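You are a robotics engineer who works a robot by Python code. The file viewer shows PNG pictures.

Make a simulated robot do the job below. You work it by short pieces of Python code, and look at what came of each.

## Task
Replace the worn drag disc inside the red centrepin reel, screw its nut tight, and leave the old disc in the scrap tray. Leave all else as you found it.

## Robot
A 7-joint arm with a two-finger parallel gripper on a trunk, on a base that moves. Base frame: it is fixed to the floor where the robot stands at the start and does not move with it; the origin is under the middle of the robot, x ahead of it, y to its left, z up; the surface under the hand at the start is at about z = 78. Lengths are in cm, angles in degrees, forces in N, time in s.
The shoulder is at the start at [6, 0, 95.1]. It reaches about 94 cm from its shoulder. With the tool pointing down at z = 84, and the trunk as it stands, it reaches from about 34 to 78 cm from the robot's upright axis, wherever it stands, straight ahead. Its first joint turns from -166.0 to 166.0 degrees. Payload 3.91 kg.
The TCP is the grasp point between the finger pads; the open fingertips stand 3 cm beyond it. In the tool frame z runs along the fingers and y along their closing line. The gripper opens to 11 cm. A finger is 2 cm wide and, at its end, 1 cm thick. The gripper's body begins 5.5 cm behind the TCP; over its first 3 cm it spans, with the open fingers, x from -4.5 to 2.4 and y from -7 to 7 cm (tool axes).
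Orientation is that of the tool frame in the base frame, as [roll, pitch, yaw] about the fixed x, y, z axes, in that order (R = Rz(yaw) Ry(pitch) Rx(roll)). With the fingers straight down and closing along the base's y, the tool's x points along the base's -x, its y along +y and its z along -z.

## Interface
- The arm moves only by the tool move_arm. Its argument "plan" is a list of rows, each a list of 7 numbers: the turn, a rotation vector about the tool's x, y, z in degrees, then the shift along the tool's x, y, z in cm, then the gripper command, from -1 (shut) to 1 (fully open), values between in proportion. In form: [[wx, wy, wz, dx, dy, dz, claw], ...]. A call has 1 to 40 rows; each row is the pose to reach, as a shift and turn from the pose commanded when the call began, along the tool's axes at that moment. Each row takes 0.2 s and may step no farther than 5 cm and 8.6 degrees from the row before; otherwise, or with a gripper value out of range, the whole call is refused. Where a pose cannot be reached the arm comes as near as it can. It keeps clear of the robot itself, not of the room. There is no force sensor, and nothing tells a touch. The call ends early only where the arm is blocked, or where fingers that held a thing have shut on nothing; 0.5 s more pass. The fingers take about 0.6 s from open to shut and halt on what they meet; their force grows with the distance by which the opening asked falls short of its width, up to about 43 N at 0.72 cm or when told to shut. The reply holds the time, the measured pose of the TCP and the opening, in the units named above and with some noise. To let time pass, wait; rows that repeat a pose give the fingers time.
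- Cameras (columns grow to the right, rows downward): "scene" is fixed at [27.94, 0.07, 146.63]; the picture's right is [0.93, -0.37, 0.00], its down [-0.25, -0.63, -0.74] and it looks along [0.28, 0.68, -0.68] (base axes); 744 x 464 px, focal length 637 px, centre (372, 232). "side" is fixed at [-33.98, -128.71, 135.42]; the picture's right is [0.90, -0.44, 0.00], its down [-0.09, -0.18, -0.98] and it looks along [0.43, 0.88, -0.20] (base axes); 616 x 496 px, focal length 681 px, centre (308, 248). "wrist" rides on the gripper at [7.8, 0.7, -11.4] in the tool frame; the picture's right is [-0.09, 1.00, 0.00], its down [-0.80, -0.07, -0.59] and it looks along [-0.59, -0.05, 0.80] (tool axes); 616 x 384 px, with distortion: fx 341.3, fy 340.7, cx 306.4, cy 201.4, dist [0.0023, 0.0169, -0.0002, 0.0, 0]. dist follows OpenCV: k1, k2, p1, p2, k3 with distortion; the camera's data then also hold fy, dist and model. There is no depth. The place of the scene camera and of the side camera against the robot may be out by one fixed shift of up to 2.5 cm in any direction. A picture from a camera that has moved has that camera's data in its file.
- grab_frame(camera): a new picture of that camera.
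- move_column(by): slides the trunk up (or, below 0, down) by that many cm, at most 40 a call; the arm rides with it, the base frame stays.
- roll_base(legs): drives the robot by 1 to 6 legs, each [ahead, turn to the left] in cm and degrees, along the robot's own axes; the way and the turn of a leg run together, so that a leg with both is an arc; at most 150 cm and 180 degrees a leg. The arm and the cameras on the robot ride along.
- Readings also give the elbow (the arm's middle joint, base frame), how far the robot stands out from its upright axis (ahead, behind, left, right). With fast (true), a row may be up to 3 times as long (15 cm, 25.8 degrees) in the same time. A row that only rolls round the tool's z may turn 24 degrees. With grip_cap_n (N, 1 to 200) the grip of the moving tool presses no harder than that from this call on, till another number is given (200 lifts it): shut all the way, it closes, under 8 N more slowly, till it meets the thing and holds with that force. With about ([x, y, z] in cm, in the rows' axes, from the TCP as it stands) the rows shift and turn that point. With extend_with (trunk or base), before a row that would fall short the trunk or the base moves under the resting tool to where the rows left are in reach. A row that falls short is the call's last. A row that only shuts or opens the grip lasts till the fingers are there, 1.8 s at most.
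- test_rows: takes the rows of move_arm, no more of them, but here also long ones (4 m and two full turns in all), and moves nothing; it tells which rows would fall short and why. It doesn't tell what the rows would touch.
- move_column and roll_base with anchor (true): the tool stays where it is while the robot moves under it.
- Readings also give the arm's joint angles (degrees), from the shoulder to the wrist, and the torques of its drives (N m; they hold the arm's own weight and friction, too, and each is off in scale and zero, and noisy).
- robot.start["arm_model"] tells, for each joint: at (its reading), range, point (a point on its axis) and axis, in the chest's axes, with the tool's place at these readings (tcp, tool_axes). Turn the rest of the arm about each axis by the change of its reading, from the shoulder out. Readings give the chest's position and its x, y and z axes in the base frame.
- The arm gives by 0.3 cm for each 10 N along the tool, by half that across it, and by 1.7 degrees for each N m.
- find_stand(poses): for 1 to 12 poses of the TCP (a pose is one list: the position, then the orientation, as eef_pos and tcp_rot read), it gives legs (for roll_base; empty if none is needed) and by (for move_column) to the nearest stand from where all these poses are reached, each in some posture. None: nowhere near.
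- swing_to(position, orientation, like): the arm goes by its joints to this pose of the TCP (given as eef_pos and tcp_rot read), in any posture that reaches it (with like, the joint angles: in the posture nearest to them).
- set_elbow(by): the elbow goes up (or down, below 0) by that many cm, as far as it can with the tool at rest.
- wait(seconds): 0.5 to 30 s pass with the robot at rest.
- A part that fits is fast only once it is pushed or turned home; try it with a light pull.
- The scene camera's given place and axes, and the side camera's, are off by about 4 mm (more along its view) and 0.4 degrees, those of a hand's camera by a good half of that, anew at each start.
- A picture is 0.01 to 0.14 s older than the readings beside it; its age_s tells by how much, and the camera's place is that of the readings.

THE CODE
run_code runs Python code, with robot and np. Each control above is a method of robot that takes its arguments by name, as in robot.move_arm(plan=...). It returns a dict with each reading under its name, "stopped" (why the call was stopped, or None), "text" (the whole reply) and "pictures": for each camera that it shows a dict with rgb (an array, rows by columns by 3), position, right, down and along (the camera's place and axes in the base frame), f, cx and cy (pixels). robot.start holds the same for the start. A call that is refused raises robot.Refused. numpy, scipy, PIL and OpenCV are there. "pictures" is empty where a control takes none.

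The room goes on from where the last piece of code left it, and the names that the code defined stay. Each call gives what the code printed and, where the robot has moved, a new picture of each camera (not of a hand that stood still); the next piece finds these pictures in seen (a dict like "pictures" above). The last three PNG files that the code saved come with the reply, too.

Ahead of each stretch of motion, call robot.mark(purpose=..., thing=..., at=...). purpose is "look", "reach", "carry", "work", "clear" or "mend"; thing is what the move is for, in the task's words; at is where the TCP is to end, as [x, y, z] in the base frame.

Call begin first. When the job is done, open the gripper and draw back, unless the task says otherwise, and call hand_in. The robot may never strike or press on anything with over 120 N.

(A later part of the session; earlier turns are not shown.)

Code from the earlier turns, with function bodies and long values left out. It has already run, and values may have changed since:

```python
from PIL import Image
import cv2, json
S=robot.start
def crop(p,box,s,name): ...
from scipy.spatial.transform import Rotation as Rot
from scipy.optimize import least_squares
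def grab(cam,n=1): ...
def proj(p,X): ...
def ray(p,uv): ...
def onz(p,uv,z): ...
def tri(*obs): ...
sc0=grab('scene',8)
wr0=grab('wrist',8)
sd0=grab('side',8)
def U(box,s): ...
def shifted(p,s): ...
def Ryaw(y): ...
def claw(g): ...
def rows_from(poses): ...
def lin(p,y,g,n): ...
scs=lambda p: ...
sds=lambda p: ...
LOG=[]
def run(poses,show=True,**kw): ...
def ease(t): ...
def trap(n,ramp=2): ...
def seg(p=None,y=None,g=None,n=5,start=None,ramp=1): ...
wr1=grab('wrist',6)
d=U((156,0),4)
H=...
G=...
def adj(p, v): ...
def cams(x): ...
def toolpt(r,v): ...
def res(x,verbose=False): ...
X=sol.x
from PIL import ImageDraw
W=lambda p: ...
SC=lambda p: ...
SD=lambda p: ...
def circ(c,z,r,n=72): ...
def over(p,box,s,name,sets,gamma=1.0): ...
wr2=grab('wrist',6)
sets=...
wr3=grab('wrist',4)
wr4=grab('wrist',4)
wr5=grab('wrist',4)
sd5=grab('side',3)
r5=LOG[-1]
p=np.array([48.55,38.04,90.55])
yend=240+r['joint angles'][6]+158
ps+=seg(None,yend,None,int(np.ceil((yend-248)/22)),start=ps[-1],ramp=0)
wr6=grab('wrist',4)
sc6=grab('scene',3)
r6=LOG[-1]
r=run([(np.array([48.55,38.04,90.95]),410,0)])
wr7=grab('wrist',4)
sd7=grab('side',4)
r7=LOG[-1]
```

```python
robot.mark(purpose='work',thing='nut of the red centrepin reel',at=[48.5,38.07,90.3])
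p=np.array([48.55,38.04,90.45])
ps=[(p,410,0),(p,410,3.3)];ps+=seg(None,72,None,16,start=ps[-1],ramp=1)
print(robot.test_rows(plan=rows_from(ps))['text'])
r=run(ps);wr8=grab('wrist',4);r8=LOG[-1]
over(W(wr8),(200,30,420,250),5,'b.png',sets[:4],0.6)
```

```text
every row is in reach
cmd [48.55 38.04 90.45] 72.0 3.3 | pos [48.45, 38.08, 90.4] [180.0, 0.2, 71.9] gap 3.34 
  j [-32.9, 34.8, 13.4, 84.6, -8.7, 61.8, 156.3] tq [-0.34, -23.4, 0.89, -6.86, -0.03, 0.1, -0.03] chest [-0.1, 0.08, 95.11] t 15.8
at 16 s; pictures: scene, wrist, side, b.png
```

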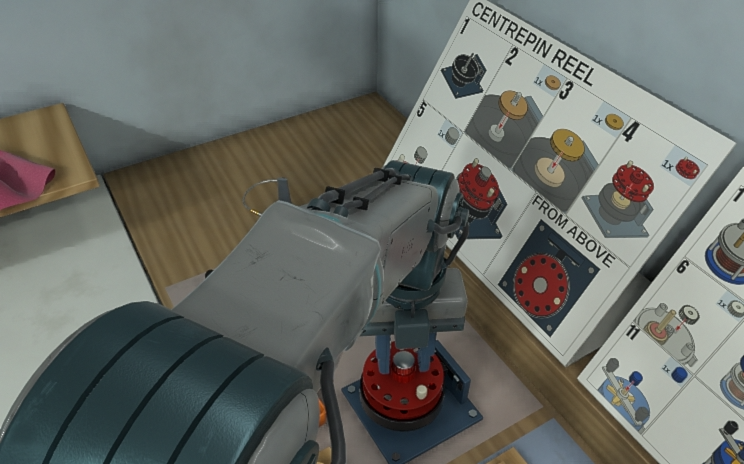

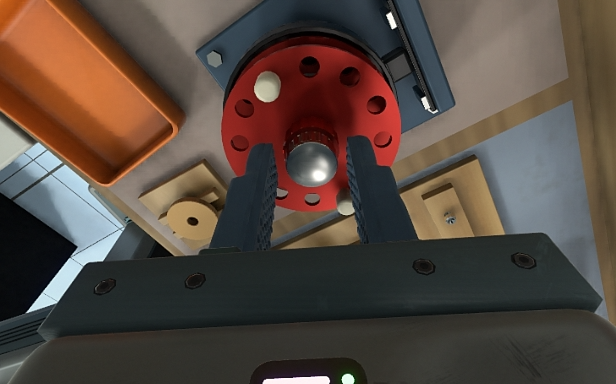

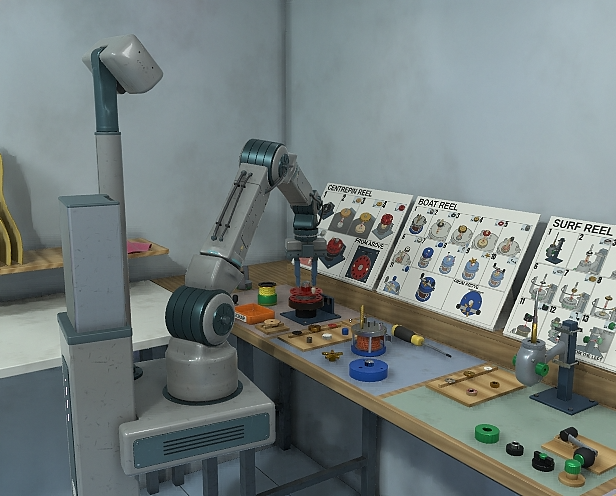

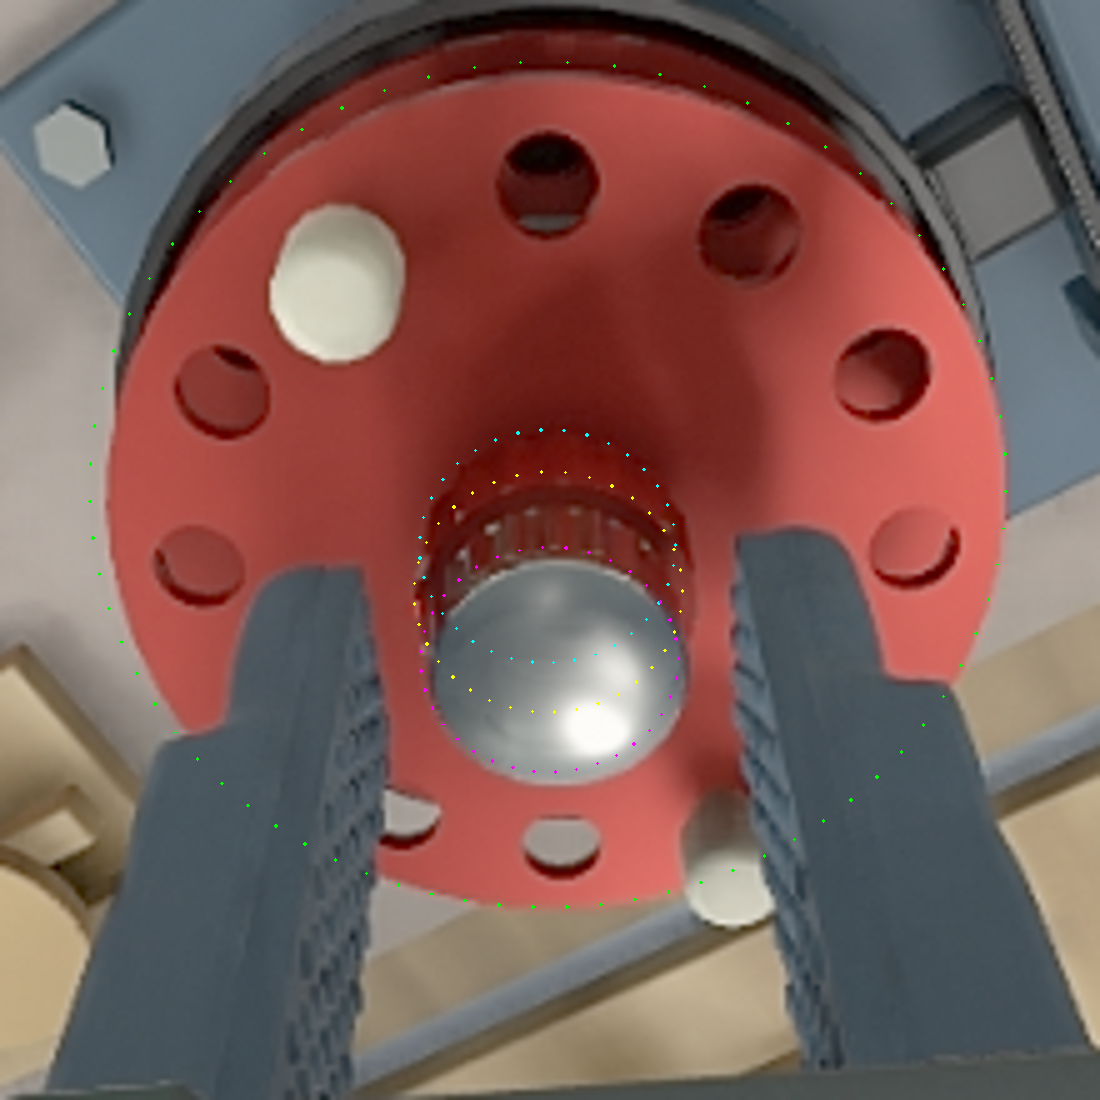

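```python
from scipy.ndimage import map_coordinates, gaussian_filter
def edges(p,pts3,rng=3.0,minmag=3,closed=True):
    img=np.asarray(p['rgb'],float);uv=proj(p,pts3)
    t=np.roll(uv,-1,0)-np.roll(uv,1,0) if closed else np.gradient(uv,axis=0)
    n=np.c_[t[:,1],-t[:,0]];n/=np.linalg.norm(n,axis=1)[:,None]
    s=np.arange(-rng-0.5,rng+0.51,0.1)
    q=uv[:,None]+s[None,:,None]*n[:,None]
    v=np.stack([map_coordinates(img[...,c],[q[...,1]-0.5,q[...,0]-0.5],order=3,mode='nearest') for c in range(3)],-1)
    g=np.linalg.norm(v[:,10:]-v[:,:-10],axis=-1);ss=s[5:-5];k=g.argmax(1)
    ok=(k>0)&(k<len(ss)-1)&(g.max(1)>minmag)&(uv[:,1]>2)&(uv[:,0]>2)&(uv[:,0]<img.shape[1]-2)&(uv[:,1]<img.shape[0]-2)
    return uv+ss[k][:,None]*n,n,ok
def fingermask(uv,gap):
    # True where free of the fingers/body in the wrist picture
    from matplotlib.path import Path
def free(uv,gap):
    dx=(gap-2.25)/2*22.3
    L=np.array([(287-dx,139+dx*.09),(292-dx,180),(290-dx*1.3,260),(222-dx*1.6,260),(242-dx*1.15,174),(259-dx,140+dx*.09)],np.float32)
    R=np.array([(332+dx,134-dx*.09),(333+dx,175),(342+dx*1.3,260),(408+dx*1.6,260),(380+dx*1.15,163-dx*.09),(360+dx,133-dx*.09)],np.float32)
    return np.array([cv2.pointPolygonTest(L,(float(u),float(v)),False)<0 and cv2.pointPolygonTest(R,(float(u),float(v)),False)<0 and v<262-(u-90)*0.065-3 for u,v in uv])
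def spoolmodel(cx,cy,z,rad,ph,R,rh):
    out=[circ((cx,cy),z,R,90)]
    for an in [68,38,8,-22,-52,-112,-142,-172,158,128]:
        t=np.radians(an+ph);out.append(circ((cx+rad*np.cos(t),cy+rad*np.sin(t)),z,rh,16))
    return out
def wadj(p,v,piv):
    # shift and turn (deg, base axes) of a camera about a pivot
    R=Rot.from_rotvec(v[3:6],degrees=True);q=dict(p)
    q['position']=piv+R.apply(p['position']-piv)+v[:3]
    for k in['right','down','along']:q[k]=R.apply(p[k])
    return q
views=[(wr0,11,S),(wr1,4,LOG[0]),(wr2,3.67,LOG[1]),(wr3,2.25,LOG[2]),(wr4,2.25,LOG[3]),(wr5,2.25,r5),(wr6,2.25,r6),(wr7,2.25,r7),(wr8,3.34,r8)]
y=np.r_[X[:6],48.48,38.1,85.75,3.68,0.4,4.56,0.46,np.zeros(6*len(views))]
def vcam(y,i): return wadj(adj(views[i][0],y[:6]),y[13+6*i:19+6*i],np.array(views[i][2]['eef_pos']))
for rng in (3.5,2.0,1.2):
    obs=[]
    for i,(p,g,_) in enumerate(views):
        E=[edges(vcam(y,i),m,rng if i else min(rng,1.5),8) for m in spoolmodel(*y[6:13])]
        uv,n,ok=[np.concatenate([e_[k] for e_ in E]) for k in range(3)];obs.append((uv,n,ok&free(uv,g)))
    def res2(y):
        M=np.concatenate(spoolmodel(*y[6:13]));o=[]
        for i,(uv,n,ok) in enumerate(obs):
            e_=((proj(vcam(y,i),M)-uv)*n).sum(1)[ok]/0.5
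            o.append(np.sign(e_)*np.sqrt(np.log1p(e_**2))*0.7)
            o.append(y[13+6*i:16+6*i]/0.04);o.append(y[16+6*i:19+6*i]/0.1)
        return np.r_[np.concatenate(o),y[:3]/0.15,y[3:6]/0.2]
    sol=least_squares(res2,y);y=sol.x
    print(y[:13],sol.cost)
print(y[13:].reshape(-1,6));print(np.sqrt(np.diag(np.linalg.inv(sol.jac.T@sol.jac)))[:13])
for p,g,rr in views:
    R=Rot.from_euler('xyz',rr['tcp_rot'],degrees=True).inv()
    print(R.apply(p['position']-rr['eef_pos']),R.apply(p['right']),R.apply(p['along']))
```

```text
[-0.196 -0.245 -0.173  0.29  -0.02  -0.119 48.433 38.092 85.528  3.72   0.559  4.638  0.458] 281.464403680628
[-0.219 -0.256 -0.181  0.288  0.028 -0.063 48.433 38.098 85.523  3.724  0.546  4.639  0.47 ] 189.3181745601213
[-0.222 -0.258 -0.183  0.301  0.037 -0.05  48.434 38.101 85.518  3.726  0.539  4.639  0.471] 113.0636026655375
[[-0.005  0.013 -0.005  0.024  0.025  0.034]
 [ 0.011 -0.086 -0.042 -0.041 -0.022  0.015]
 [ 0.012  0.005  0.067 -0.023  0.019  0.048]
 [ 0.015 -0.01  -0.008 -0.01   0.007  0.079]
 [-0.02   0.015  0.021  0.014  0.019 -0.028]
 [ 0.01  -0.018 -0.021 -0.015  0.032 -0.053]
 [ 0.015  0.005  0.035  0.    -0.01  -0.034]
 [-0.024  0.04  -0.077  0.028  0.    -0.058]
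 [-0.014  0.036  0.031  0.02   0.014  0.025]]
[0.037 0.098 0.123 0.073 0.1   0.143 0.019 0.019 0.167 0.016 0.163 0.019 0.002]
[  7.851   0.566 -11.25 ] [-0.086  0.996  0.   ] [-0.593 -0.052  0.804]
[  7.887   0.583 -11.51 ] [-0.086  0.996 -0.   ] [-0.592 -0.051  0.805]
[  7.598   0.591 -11.245] [-0.087  0.996  0.001] [-0.591 -0.053  0.805]
[  7.712   0.556 -11.365] [-0.087  0.996  0.   ] [-0.593 -0.052  0.803]
[  7.726   0.595 -11.317] [-0.09   0.996  0.   ] [-0.592 -0.054  0.804]
[  7.785   0.584 -11.406] [-0.086  0.996 -0.004] [-0.594 -0.048  0.803]
[  7.735   0.622 -11.188] [-0.088  0.996 -0.001] [-0.593 -0.051  0.804]
[  7.753   0.651 -11.309] [-0.085  0.996 -0.001] [-0.594 -0.05   0.803]
[  7.61    0.646 -11.307] [-0.088  0.996  0.   ] [-0.591 -0.052  0.805]
at 16 s; pictures: none, as the robot has not moved
```

```python
robot.mark(purpose='work',thing='nut of the red centrepin reel',at=[48.45,38.1,90.6])
p=np.array([48.55,38.07,90.38])
ps=[(p,72,3.0),(p,72,0),(p+[0,0,0.15],78,0),(p+[0,0,0.3],86,0)];ps+=seg(None,230,None,6,start=ps[-1],ramp=0)
ps+=[(p+[0,0,0.5],238,0)];ps+=seg(None,410,None,8,start=ps[-1],ramp=0)
r=run(ps);wr9=grab('wrist',4);sd9=grab('side',4);r9=LOG[-1]
over(W(wr9),(200,30,420,250),5,'b.png',sets[:4],0.6);over(SD(sd9),(275,260,345,320),14,'c.png',sets[:4],0.7)
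```

```text
cmd [48.55 38.07 90.88] 410.0 0.0 | pos [48.43, 38.06, 90.52] [-180.0, 0.3, 50.1] gap 2.28 
  j [-0.5, 61.7, 80.7, 84.2, -60.7, 84.8, -149.2] tq [2.21, -28.91, 8.56, -7.25, -1.42, -0.72, -0.08] chest [0.1, 0.03, 95.08] t 20.3
at 20 s; pictures: scene, wrist, side, b.png, c.png
```

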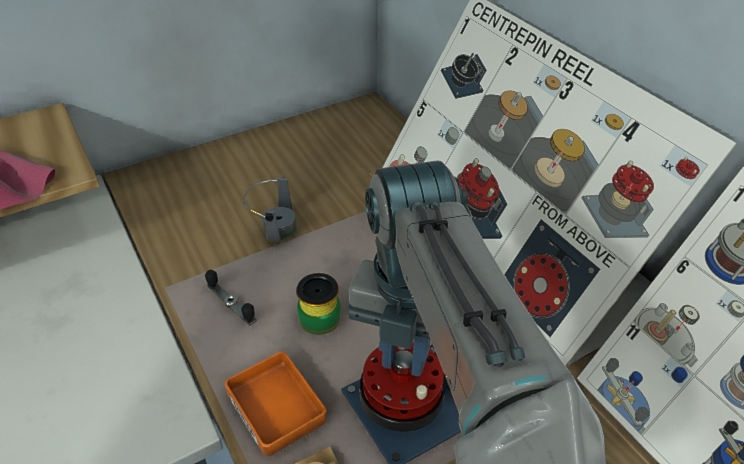

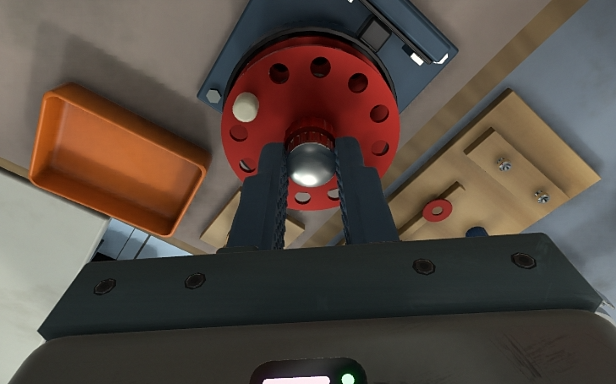

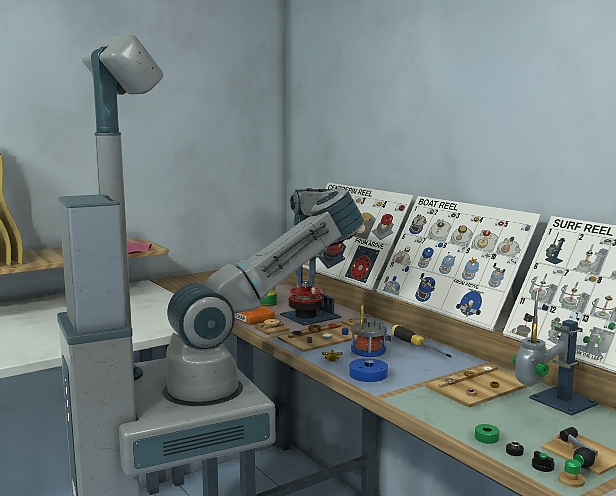

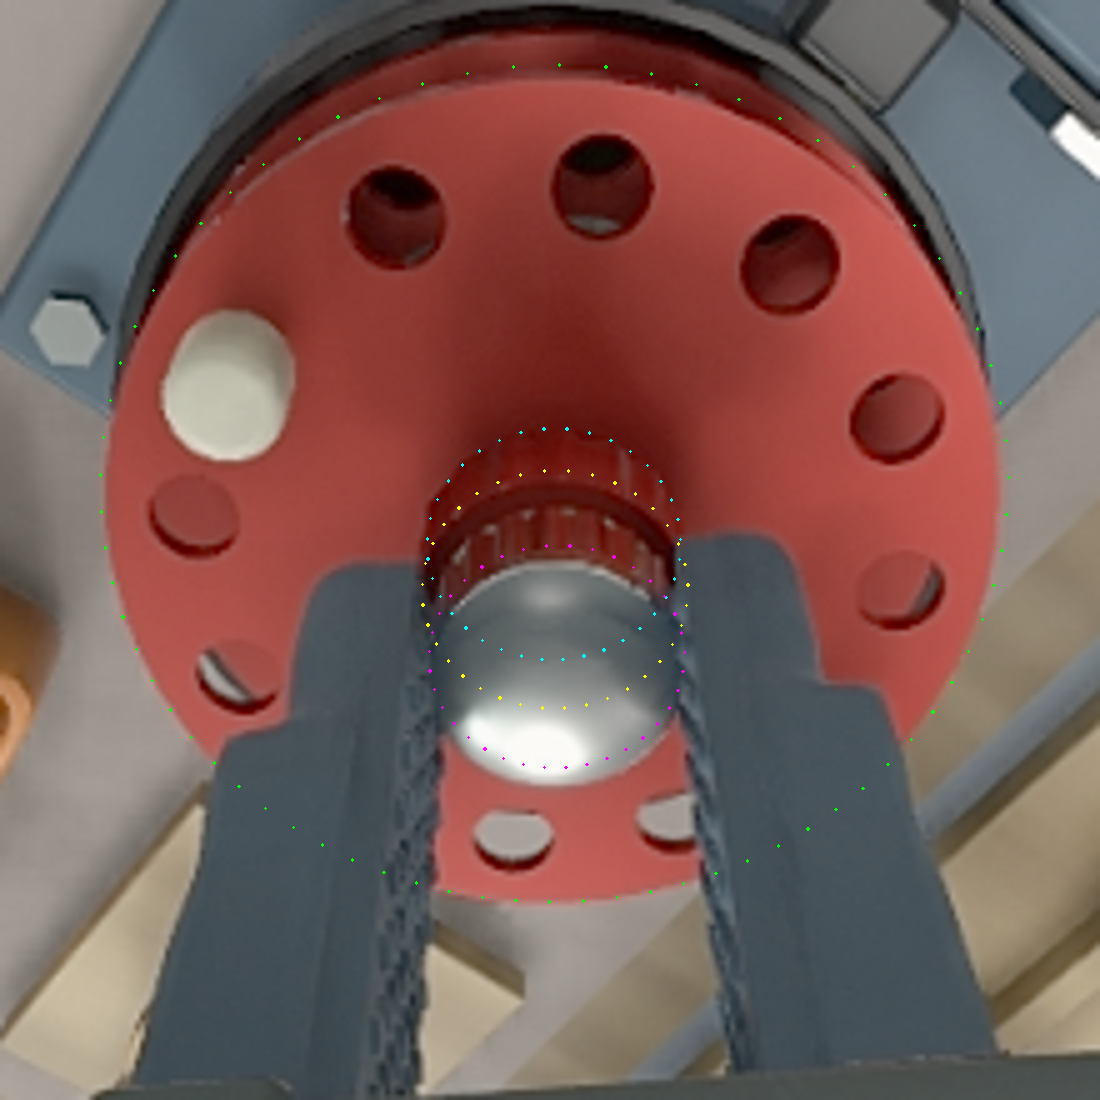

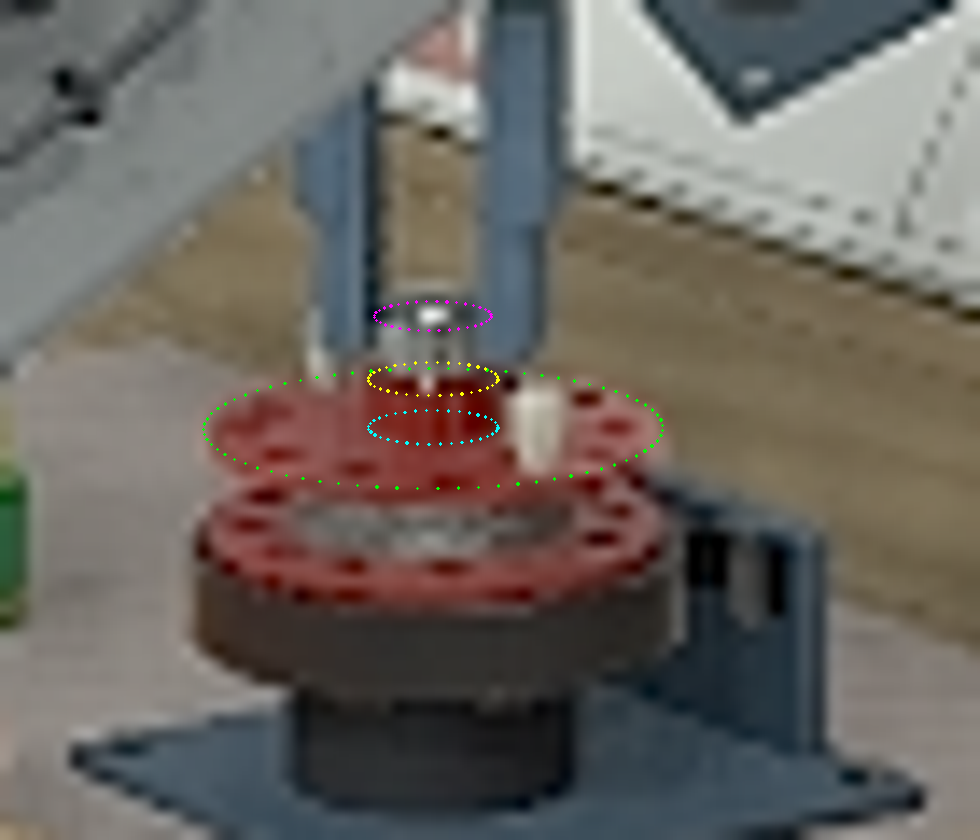

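```python
# nominal camera in the tool frame, averaged from the readings
Ps=[];Ms=[]
for p,g,rr in views+[(wr9,2.28,r9)]:
    R=Rot.from_euler('xyz',rr['tcp_rot'],degrees=True).inv()
    Ps.append(R.apply(p['position']-rr['eef_pos']));Ms.append(np.stack([R.apply(p[k]) for k in['right','down','along']],1))
Mm=Rot.from_matrix(Ms).mean().as_matrix();print(np.mean(Ps,0),Mm.T)
TC0={k:wr0[k] for k in['f','fy','cx','cy','dist']};TC0.update(position=np.array([7.76,0.64,-11.36]),right=Mm[:,0],down=Mm[:,1],along=Mm[:,2])
Y=y.copy();W=lambda p:adj(p,Y[:6]);AX=Y[6:8].copy();ZF=Y[8]
def TC(p): 
    q=adj(TC0,Y[:6]);q['rgb']=p['rgb'];return q
def fit(camf,modelf,x0,sig,mask=None,rngs=(3.5,2,1.2),minmag=6):
    x=np.array(x0,float);x0=x.copy()
    for rng in rngs:
        E=[edges(camf(x),m,rng,minmag) for m in modelf(x)]
        uv,n,ok=[np.concatenate([e_[k] for e_ in E]) for k in range(3)]
        if mask is not None: ok&=mask(uv)
        def rs(x):
            e_=((proj(camf(x),np.concatenate(modelf(x)))-uv)*n).sum(1)[ok]/0.5
            return np.r_[np.sign(e_)*np.sqrt(np.log1p(e_**2)),(x-x0)/np.array(sig)]
        so=least_squares(rs,x);x=so.x
    return x
def toolpose(c):
    t=adj(TC0,Y[:6]);Mc=np.stack([c[k] for k in['right','down','along']],1);Mt=np.stack([t[k] for k in['right','down','along']],1)
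    R=Rot.from_matrix(Mc@Mt.T);return c['position']-R.apply(t['position']),R
def locspool(p,g):
    c=W(p);piv,_=toolpose(c)
    x=fit(lambda x:wadj(c,x,piv),lambda x:spoolmodel(*Y[6:13]),np.zeros(6),[.2,.2,.2,.1,.1,.3],lambda uv:free(uv,g))
    return wadj(c,x,piv)
for nm,(p,g,rr) in enumerate(views+[(wr9,2.28,r9)]):
    if nm==0: continue
    c_=locspool(p,g);tp,R=toolpose(c_)
    x=fit(lambda x:c_,lambda x:[circ(AX,x[0],x[1],48)],[88.0,1.19],[1,0.05],lambda uv:free(uv,g))
    print(nm,'tip',tp+R.apply([0,0,3]),'read',toolpt(rr,[0,0,3]),'nut z,r',x,'nut in tool',R.inv().apply(np.r_[AX,x[0]]-tp))
t=TC(wr0)
for uv in [(192,150),(431,130),d(437,577),d(792,548)]: print(onz(t,uv,3))
```

```text
[  7.738   0.595 -11.324] [[-0.087  0.996 -0.001]
 [-0.801 -0.07  -0.594]
 [-0.592 -0.051  0.804]]
1 tip [48.91  38.233 90.424] read [48.9   38.183 90.34 ] nut z,r [87.898  1.199] nut in tool [-0.277 -0.405  5.526]
2 tip [48.339 38.056 86.973] read [48.446 38.146 87.02 ] nut z,r [87.905  1.203] nut in tool [0.075 0.073 2.068]
3 tip [48.426 38.026 87.144] read [48.526 38.056 87.14 ] nut z,r [87.906  1.206] nut in tool [ 0.069 -0.018  2.238]
4 tip [48.476 38.033 87.134] read [48.565 38.065 87.15 ] nut z,r [87.903  1.206] nut in tool [ 0.078 -0.016  2.231]
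5 tip [48.467 38.18  87.171] read [48.455 38.196 87.14 ] nut z,r [87.966  1.195] nut in tool [ 0.078 -0.009  2.205]
6 tip [48.398 38.042 87.247] read [48.42  38.047 87.37 ] nut z,r [87.97   1.198] nut in tool [ 0.067 -0.018  2.278]
7 tip [48.405 38.037 87.249] read [48.425 38.041 87.38 ] nut z,r [87.973  1.197] nut in tool [ 0.067 -0.021  2.277]
8 tip [48.386 37.993 87.373] read [48.447 38.07  87.4  ] nut z,r [87.989  1.204] nut in tool [0.116 0.012 2.384]
9 tip [48.384 38.014 87.484] read [48.42  38.048 87.52 ] nut z,r [88.077  1.2  ] nut in tool [ 0.096 -0.017  2.407]
[ 1.078 -5.533  3.   ]
[1.137 5.501 3.   ]
[ 1.08  -2.066  3.   ]
[1.093 2.038 3.   ]
at 20 s; pictures: none, as the robot has not moved
```

```python
def nutinfo(p,rr):
    g=rr['finger_gap'];c_=locspool(p,g);tp,R=toolpose(c_)
    t=TC(p);x=fit(lambda x:t,lambda x:[circ(x[:2],x[2],1.2,48)],[0.07,0,2.2],[.3,.3,.3],lambda uv:free(uv,g))
    x2=fit(lambda x:c_,lambda x:[circ(AX,x[0],x[1],48)],[(tp+R.apply(x))[2],1.2],[1,0.05],lambda uv:free(uv,g))
    print('tip',tp+R.apply([0,0,3]),'nut in tool',x,'nut top',tp+R.apply(x),'on axis z,r',x2)
robot.mark(purpose='work',thing='nut of the red centrepin reel',at=[48.45,38.1,90.4])
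p=np.array([48.57,38.11,90.5])
ps=[(p,410,0),(p,410,3.3)];ps+=seg(None,80,None,15,start=ps[-1],ramp=1)
p=np.array([48.57,38.12,90.25]);ps+=[(p,72,3.3),(p,72,0)]
r=run(ps);w=grab('wrist',4);nutinfo(w,r)
p=np.array([48.55,38.09,90.25])
ps=[(p+[0,0,0.15],78,0),(p+[0,0,0.35],86,0)];ps+=seg(None,230,None,6,start=ps[-1],ramp=0)
r=run(ps);w=grab('wrist',4);nutinfo(w,r)
crop(w,(200,30,420,250),5,'a.png')
```

```text
cmd [48.57 38.12 90.25] 72.0 0.0 | pos [48.42, 38.12, 90.27] [179.9, 0.1, 72.0] gap 2.25 
  j [-32.4, 35.1, 14.3, 84.6, -9.4, 61.5, 156.7] tq [1.05, -23.34, 1.2, -6.1, -0.04, 0.09, -0.04] chest [-0.05, -0.03, 95.17] t 25.0
tip [48.449 38.073 87.151] nut in tool [ 0.048 -0.016  2.014] nut top [48.448 38.122 88.137] on axis z,r [88.097  1.202]
cmd [48.55 38.09 90.6 ] 230.0 0.0 | pos [48.43, 38.14, 90.32] [-180.0, 0.0, -129.9] gap 2.24 
  j [-11.9, 43.1, 48.4, 84.4, -33.5, 67.7, 15.2] tq [0.69, -28.04, 4.69, -8.25, -0.45, -0.45, 0.0] chest [-0.04, -0.03, 95.16] t 27.2
tip [48.441 38.135 87.19 ] nut in tool [-0.008 -0.012  2.104] nut top [48.457 38.135 88.086] on axis z,r [88.155  1.192]
at 27 s; pictures: scene, wrist, side, a.png
```

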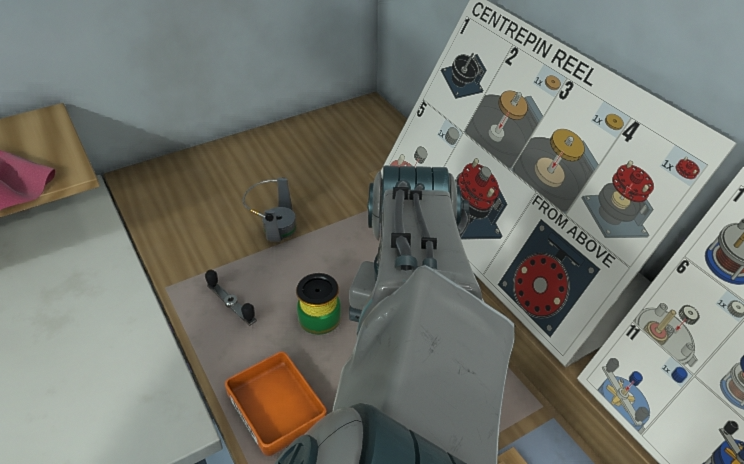

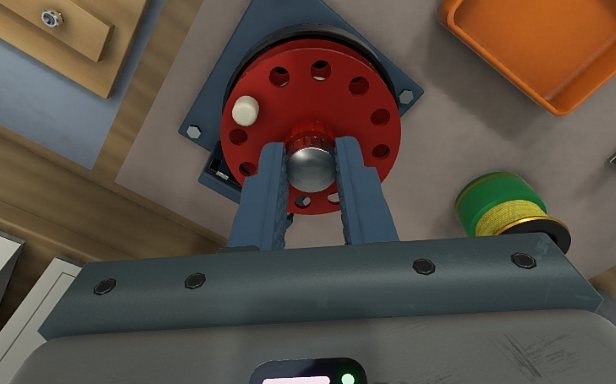

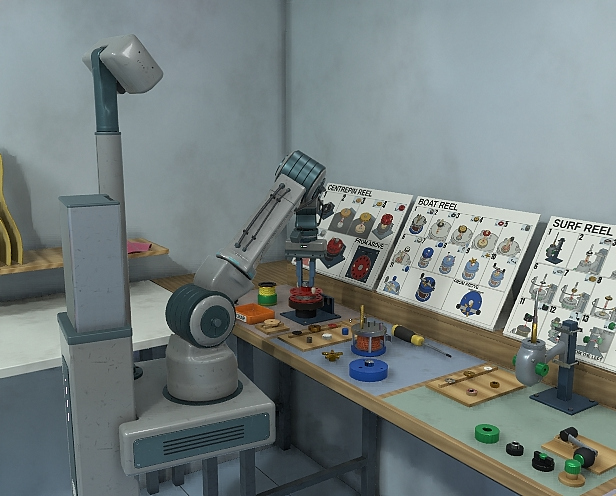

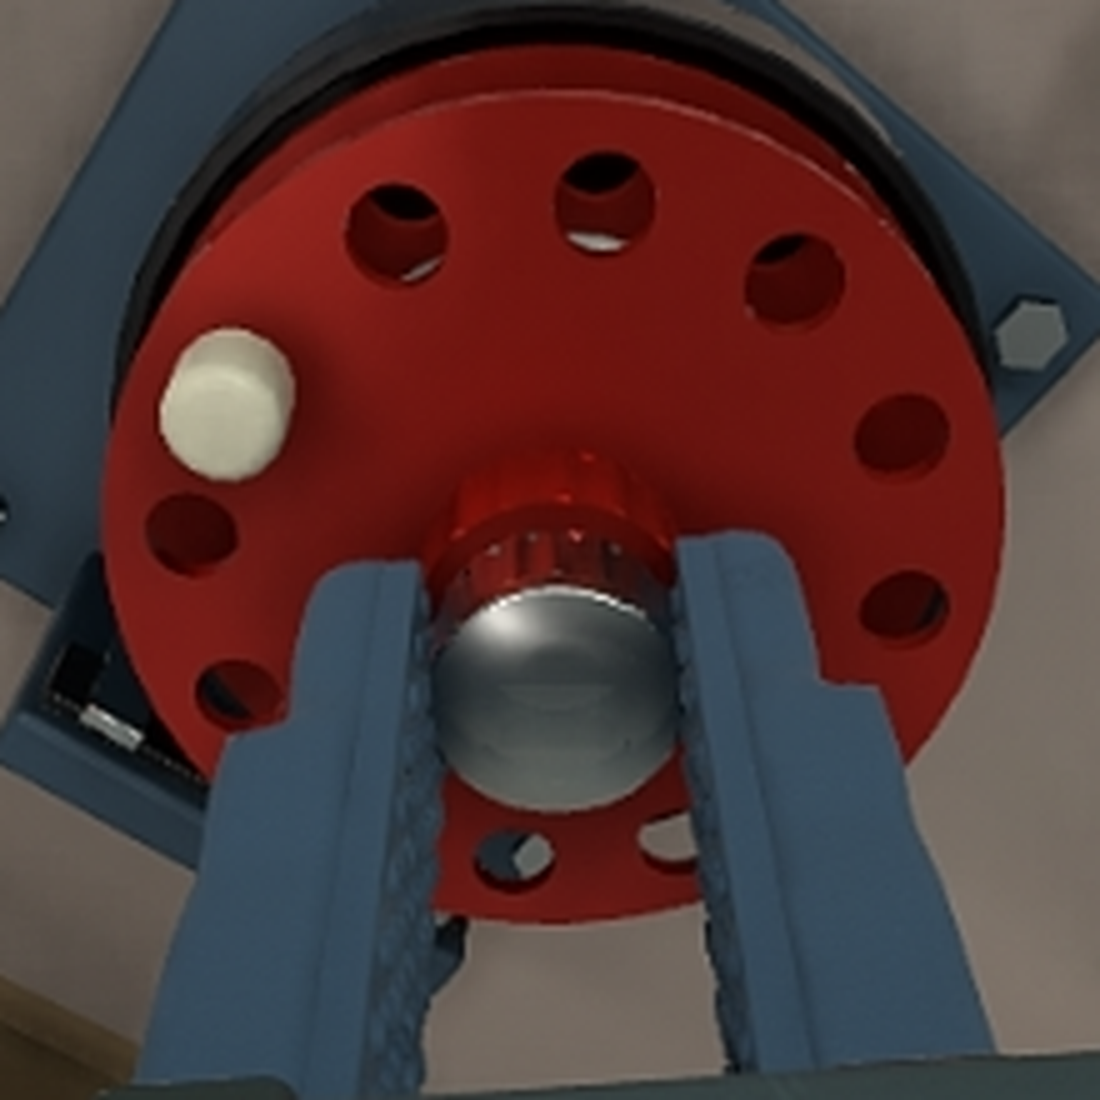

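```python
robot.mark(purpose='work',thing='nut of the red centrepin reel',at=[48.45,38.1,90.6])
ps=[(p+[0,0,0.55],238,0)];ps+=seg(None,410,None,8,start=ps[-1],ramp=0)
r=run(ps);w=grab('wrist',4);nutinfo(w,r)
crop(w,(200,30,420,250),5,'a.png')
```

```text
cmd [48.55 38.09 90.8 ] 410.0 0.0 | pos [48.47, 38.19, 90.34] [179.9, 0.2, 50.4] gap 2.24 
  j [-0.6, 61.9, 80.4, 84.4, -60.9, 84.5, -149.3] tq [1.57, -29.36, 8.74, -5.87, -1.06, -0.52, -0.1] chest [-0.03, -0.01, 95.18] t 29.4
tip [48.444 38.077 87.288] nut in tool [0.    0.001 2.133] nut top [48.446 38.079 88.155] on axis z,r [88.167  1.198]
at 29 s; pictures: scene, wrist, side, a.png
```

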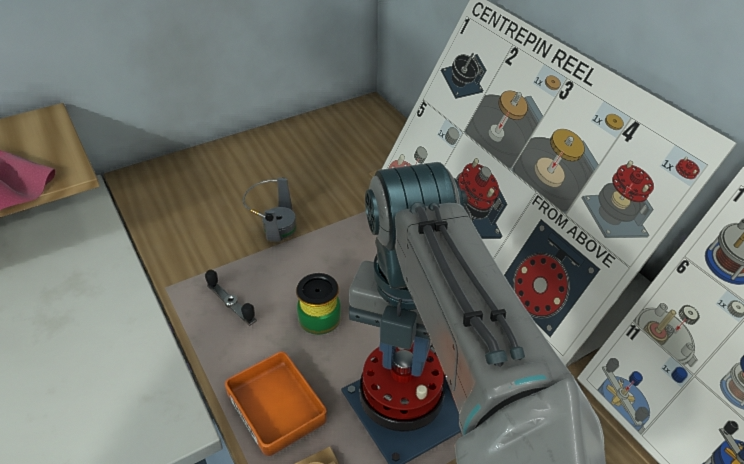

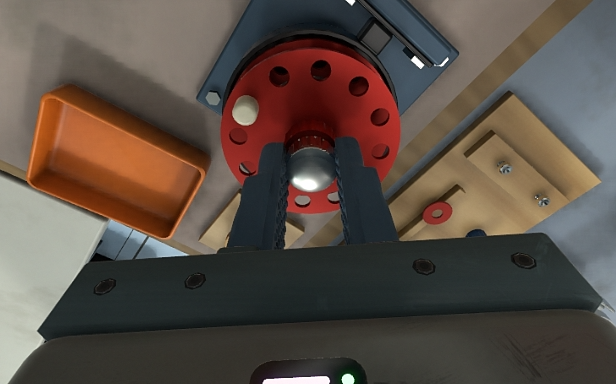

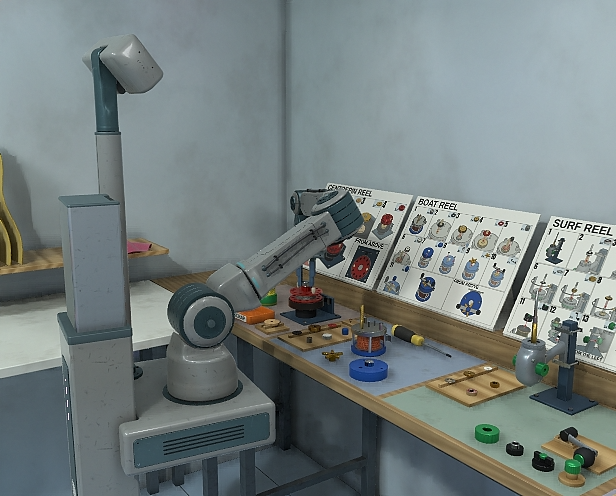

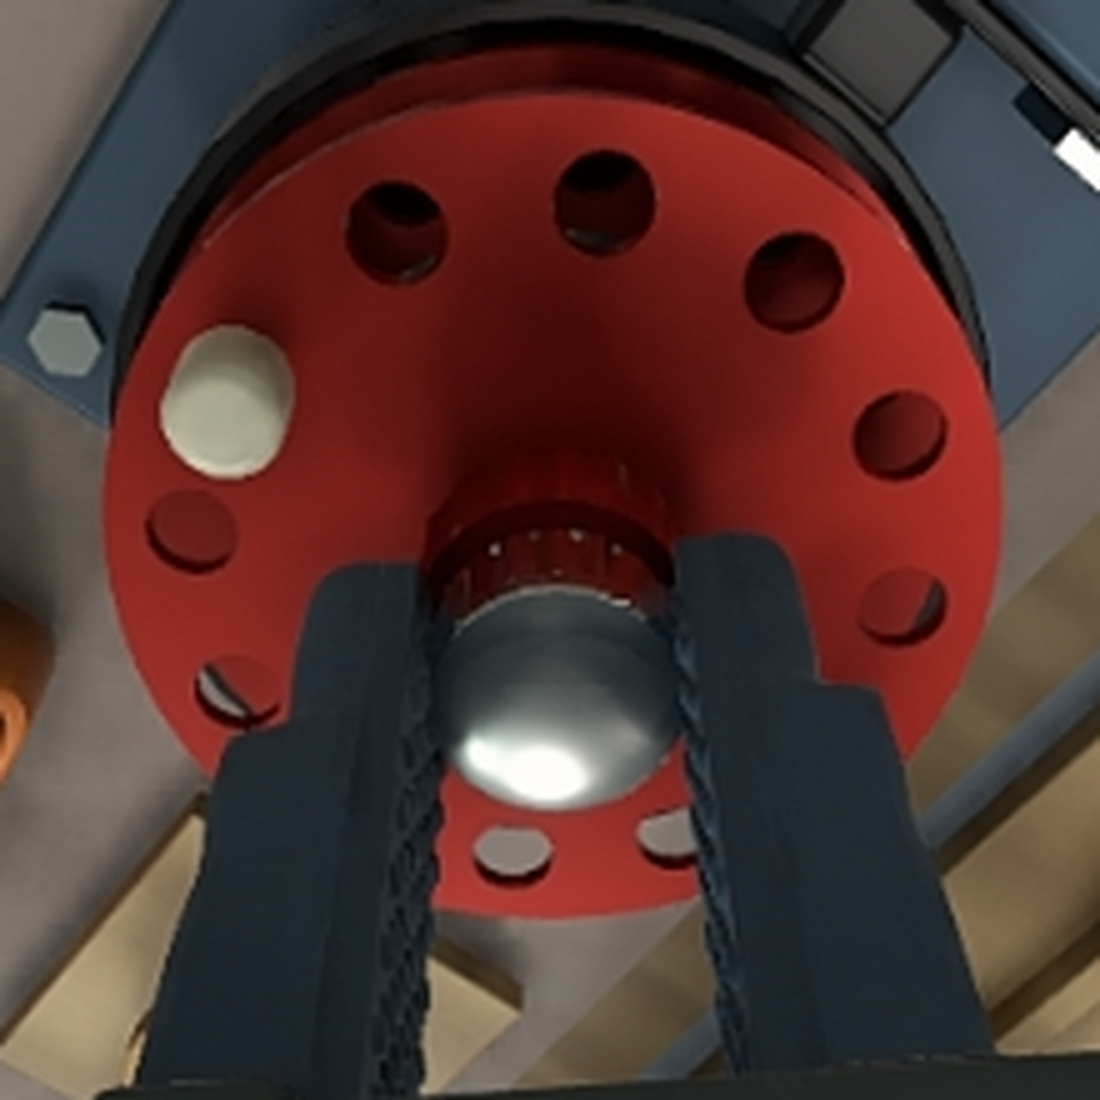

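```python
robot.mark(purpose='work',thing='nut of the red centrepin reel',at=[48.45,38.1,90.6])
p=np.array([48.57,38.11,90.35])
ps=[(p,410,0),(p,410,3.3)];ps+=seg(None,80,None,15,start=ps[-1],ramp=1)
p=np.array([48.57,38.12,90.3]);ps+=[(p,72,3.3),(p,72,0)]
p=np.array([48.55,38.09,90.3])
ps+=[(p+[0,0,0.2],78,0),(p+[0,0,0.45],86,0)];ps+=seg(None,200,None,5,start=ps[-1],ramp=0)
r=run(ps);w=grab('wrist',4);nutinfo(w,r)
crop(w,(200,30,420,250),5,'a.png')
```

```text
cmd [48.55 38.09 90.75] 200.0 0.0 | pos [48.4, 38.11, 90.8] [179.8, 0.2, -159.8] gap 2.28 
  j [-15.2, 40.2, 41.8, 84.4, -28.0, 65.9, 41.4] tq [-0.24, -23.38, 2.88, -6.17, -0.03, 0.01, 0.01] chest [-0.07, -0.04, 95.12] t 35.8
tip [48.464 38.081 87.697] nut in tool [ 0.002 -0.005  2.038] nut top [48.463 38.072 88.658] on axis z,r [88.681  1.197]
at 36 s; pictures: scene, wrist, side, a.png
```

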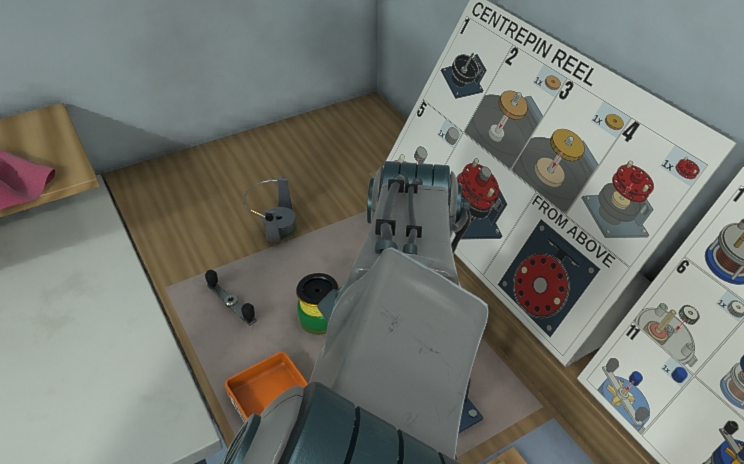

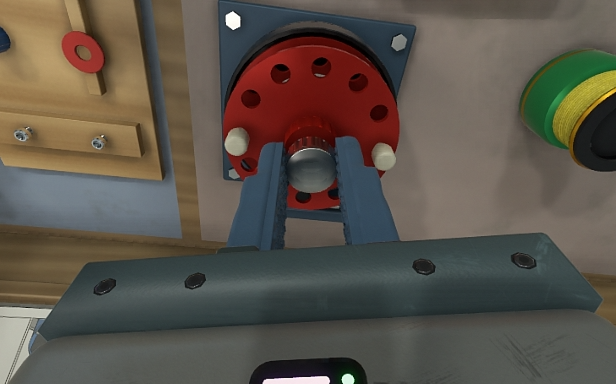

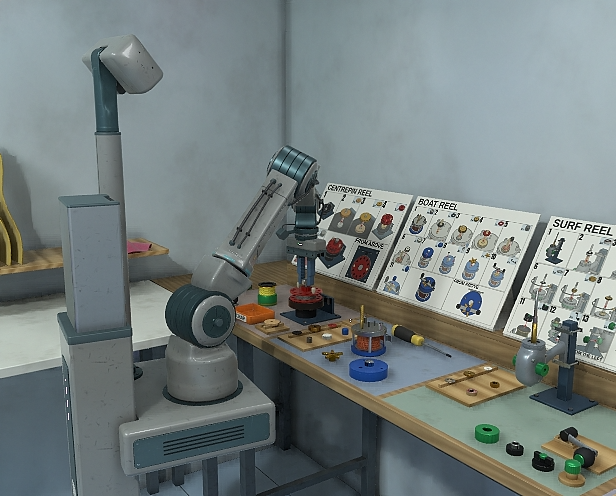

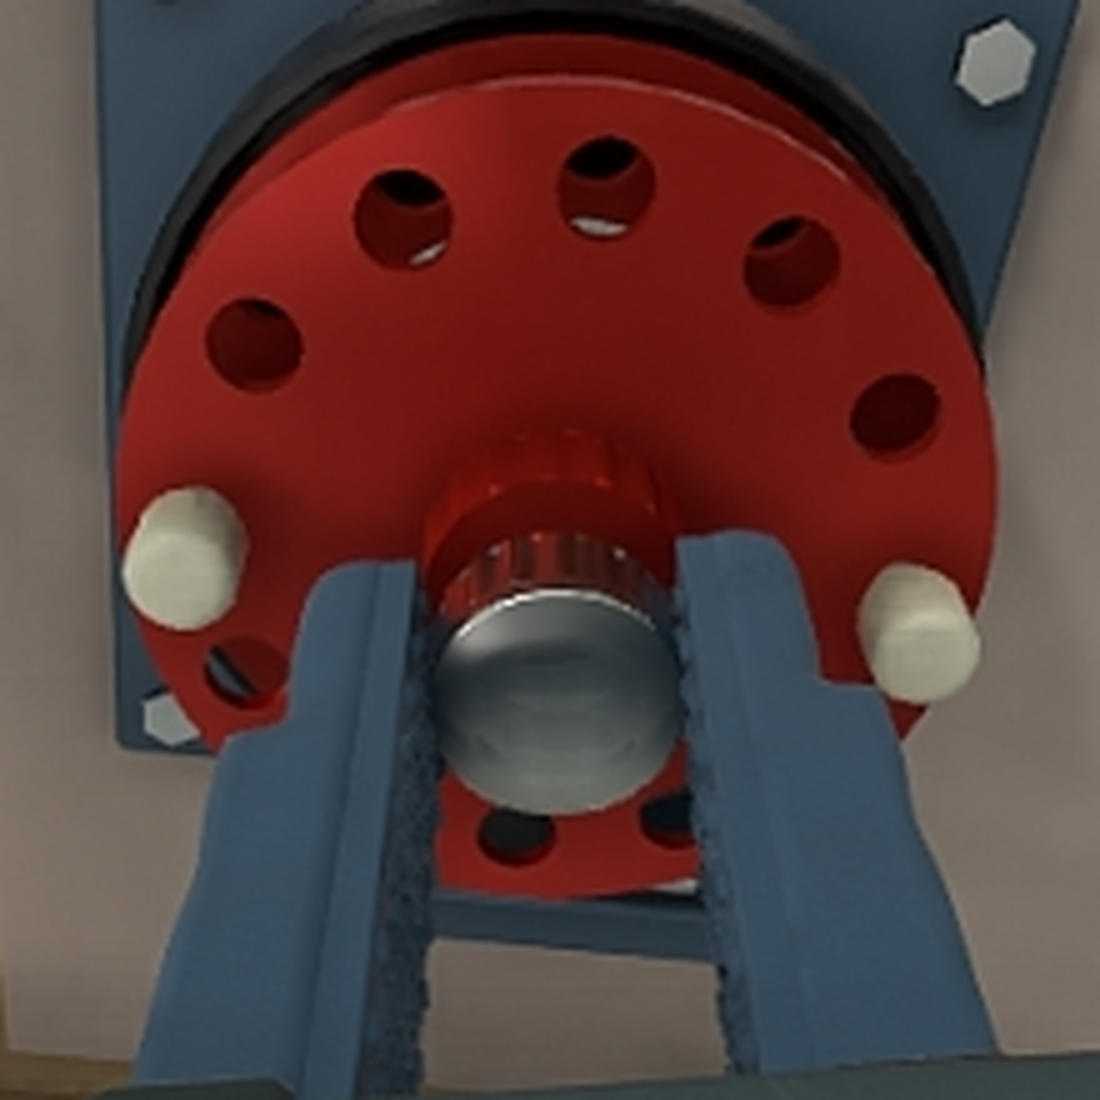

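```python
wnut=w;rnut=r
cw={'wr0':vcam(Y,0),'wr1':vcam(Y,1)}
# scene and side cameras against the refined wrist views
def res(x,verbose=False):
    C=dict(cw);C['sc0']=adj(shifted(sc0,x[18:21]),x[6:12]);C['sd0']=adj(shifted(sd0,x[18:21]),x[12:18]);o=[]
    for an,uv in H['sc0'].items():
        t=np.radians(an+Y[10]);o+=list((proj(C['sc0'],[AX[0]+Y[9]*np.cos(t),AX[1]+Y[9]*np.sin(t),ZF])[0]-uv)/0.3)
    for k,g in G.items():
        X_,er=tri(*[(C[n],uv) for n,uv in g.items()])
        if verbose: print(k,X_,er)
        for n,uv in g.items(): o+=list((proj(C[n],X_)[0]-uv)/0.4)
    return np.r_[o,x[:6],x[6:9]/0.4,x[9:12]/0.3,x[12:15]/0.5,x[15:18]/0.3,x[18:21]/1.5]
X=least_squares(res,X[:21]).x;res(X,True)
def topview(p,z,x0=28,x1=68,y0=22,y1=80,s=18):
    xs=np.arange(x1,x0,-1/s);ys=np.arange(y1,y0,-1/s)
    XX,YY=np.meshgrid(xs,ys,indexing='ij')
    uv=proj(p,np.c_[XX.ravel(),YY.ravel(),np.full(XX.size,z)]).reshape(*XX.shape,2).astype(np.float32)-0.5
    im=Image.fromarray(np.clip(cv2.remap(np.asarray(p['rgb'],np.float32),uv[...,0],uv[...,1],cv2.INTER_CUBIC),0,255).astype(np.uint8));dr=ImageDraw.Draw(im)
    for x in range(int(np.ceil(x0/5)*5),int(x1),5):
        for yy in range(int(np.ceil(y0/5)*5),int(y1),5):
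            u,v=(y1-yy)*s,(x1-x)*s;dr.ellipse([u-2,v-2,u+2,v+2],fill='cyan');dr.text((u+3,v),f'{x},{yy}',fill='cyan')
    return im
topview(SC(sc6),78).save('a.png');topview(SC(sc0),78).save('b.png')
# mat corners
ims=[(cw['wr0'],(217,45)),(vcam(Y,4),(505,204)),(cw['wr0'],(290,247)),(vcam(Y,2),(578,61)),(SC(sc0),(541,407)),(vcam(Y,4),(65,178))]
o=Image.new('RGB',(1200,800))
for i,(p_,uv) in enumerate(ims):
    o.paste(Image.fromarray(p_['rgb'].astype(np.uint8)).crop((uv[0]-20,uv[1]-20,uv[0]+20,uv[1]+20)).resize((400,400),Image.BICUBIC),(i%3*400,i//3*400))
o.save('c.png')
print(tri(ims[0],ims[5]),tri(ims[1],ims[3],ims[4]))
```

```text
nut [48.451 38.117 87.822] [array([ 0., -0.]), array([-0.1,  0.1]), array([0.1, 0. ]), array([0., 0.])]
knobL [47.889 41.785 87.025] [array([-0.1,  0. ]), array([0.2, 0.2]), array([0.1, 0.3]), array([-0.2, -0. ])]
knobR [48.961 34.428 87.065] [array([0.1, 0. ]), array([-0.3,  0.3]), array([0.3, 0.3]), array([-0.4,  0.2])]
boltFR [45.367 32.334 78.289] [array([-0.2, -0.2]), array([0.8, 0.6]), array([ 0.4, -0.2])]
boltFL [43.674 42.664 78.563] [array([ 0. , -0.1]), array([ 0.1, -0.2]), array([0.2, 0.2])]
disc [35.553 32.565 79.827] [array([-0.,  0.]), array([0.1, 0.2]), array([-0.1,  0.1])]
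(array([30.912, 27.085, 78.   ]), [array([-0.2,  0.2]), array([-0.2, -0.4])]) (array([65.455, 32.422, 77.943]), [array([-18.9,  -0.6]), array([11.2, -7.7]), array([ 2.7, -5.7])])
at 36 s; pictures: a.png, b.png, c.png
```

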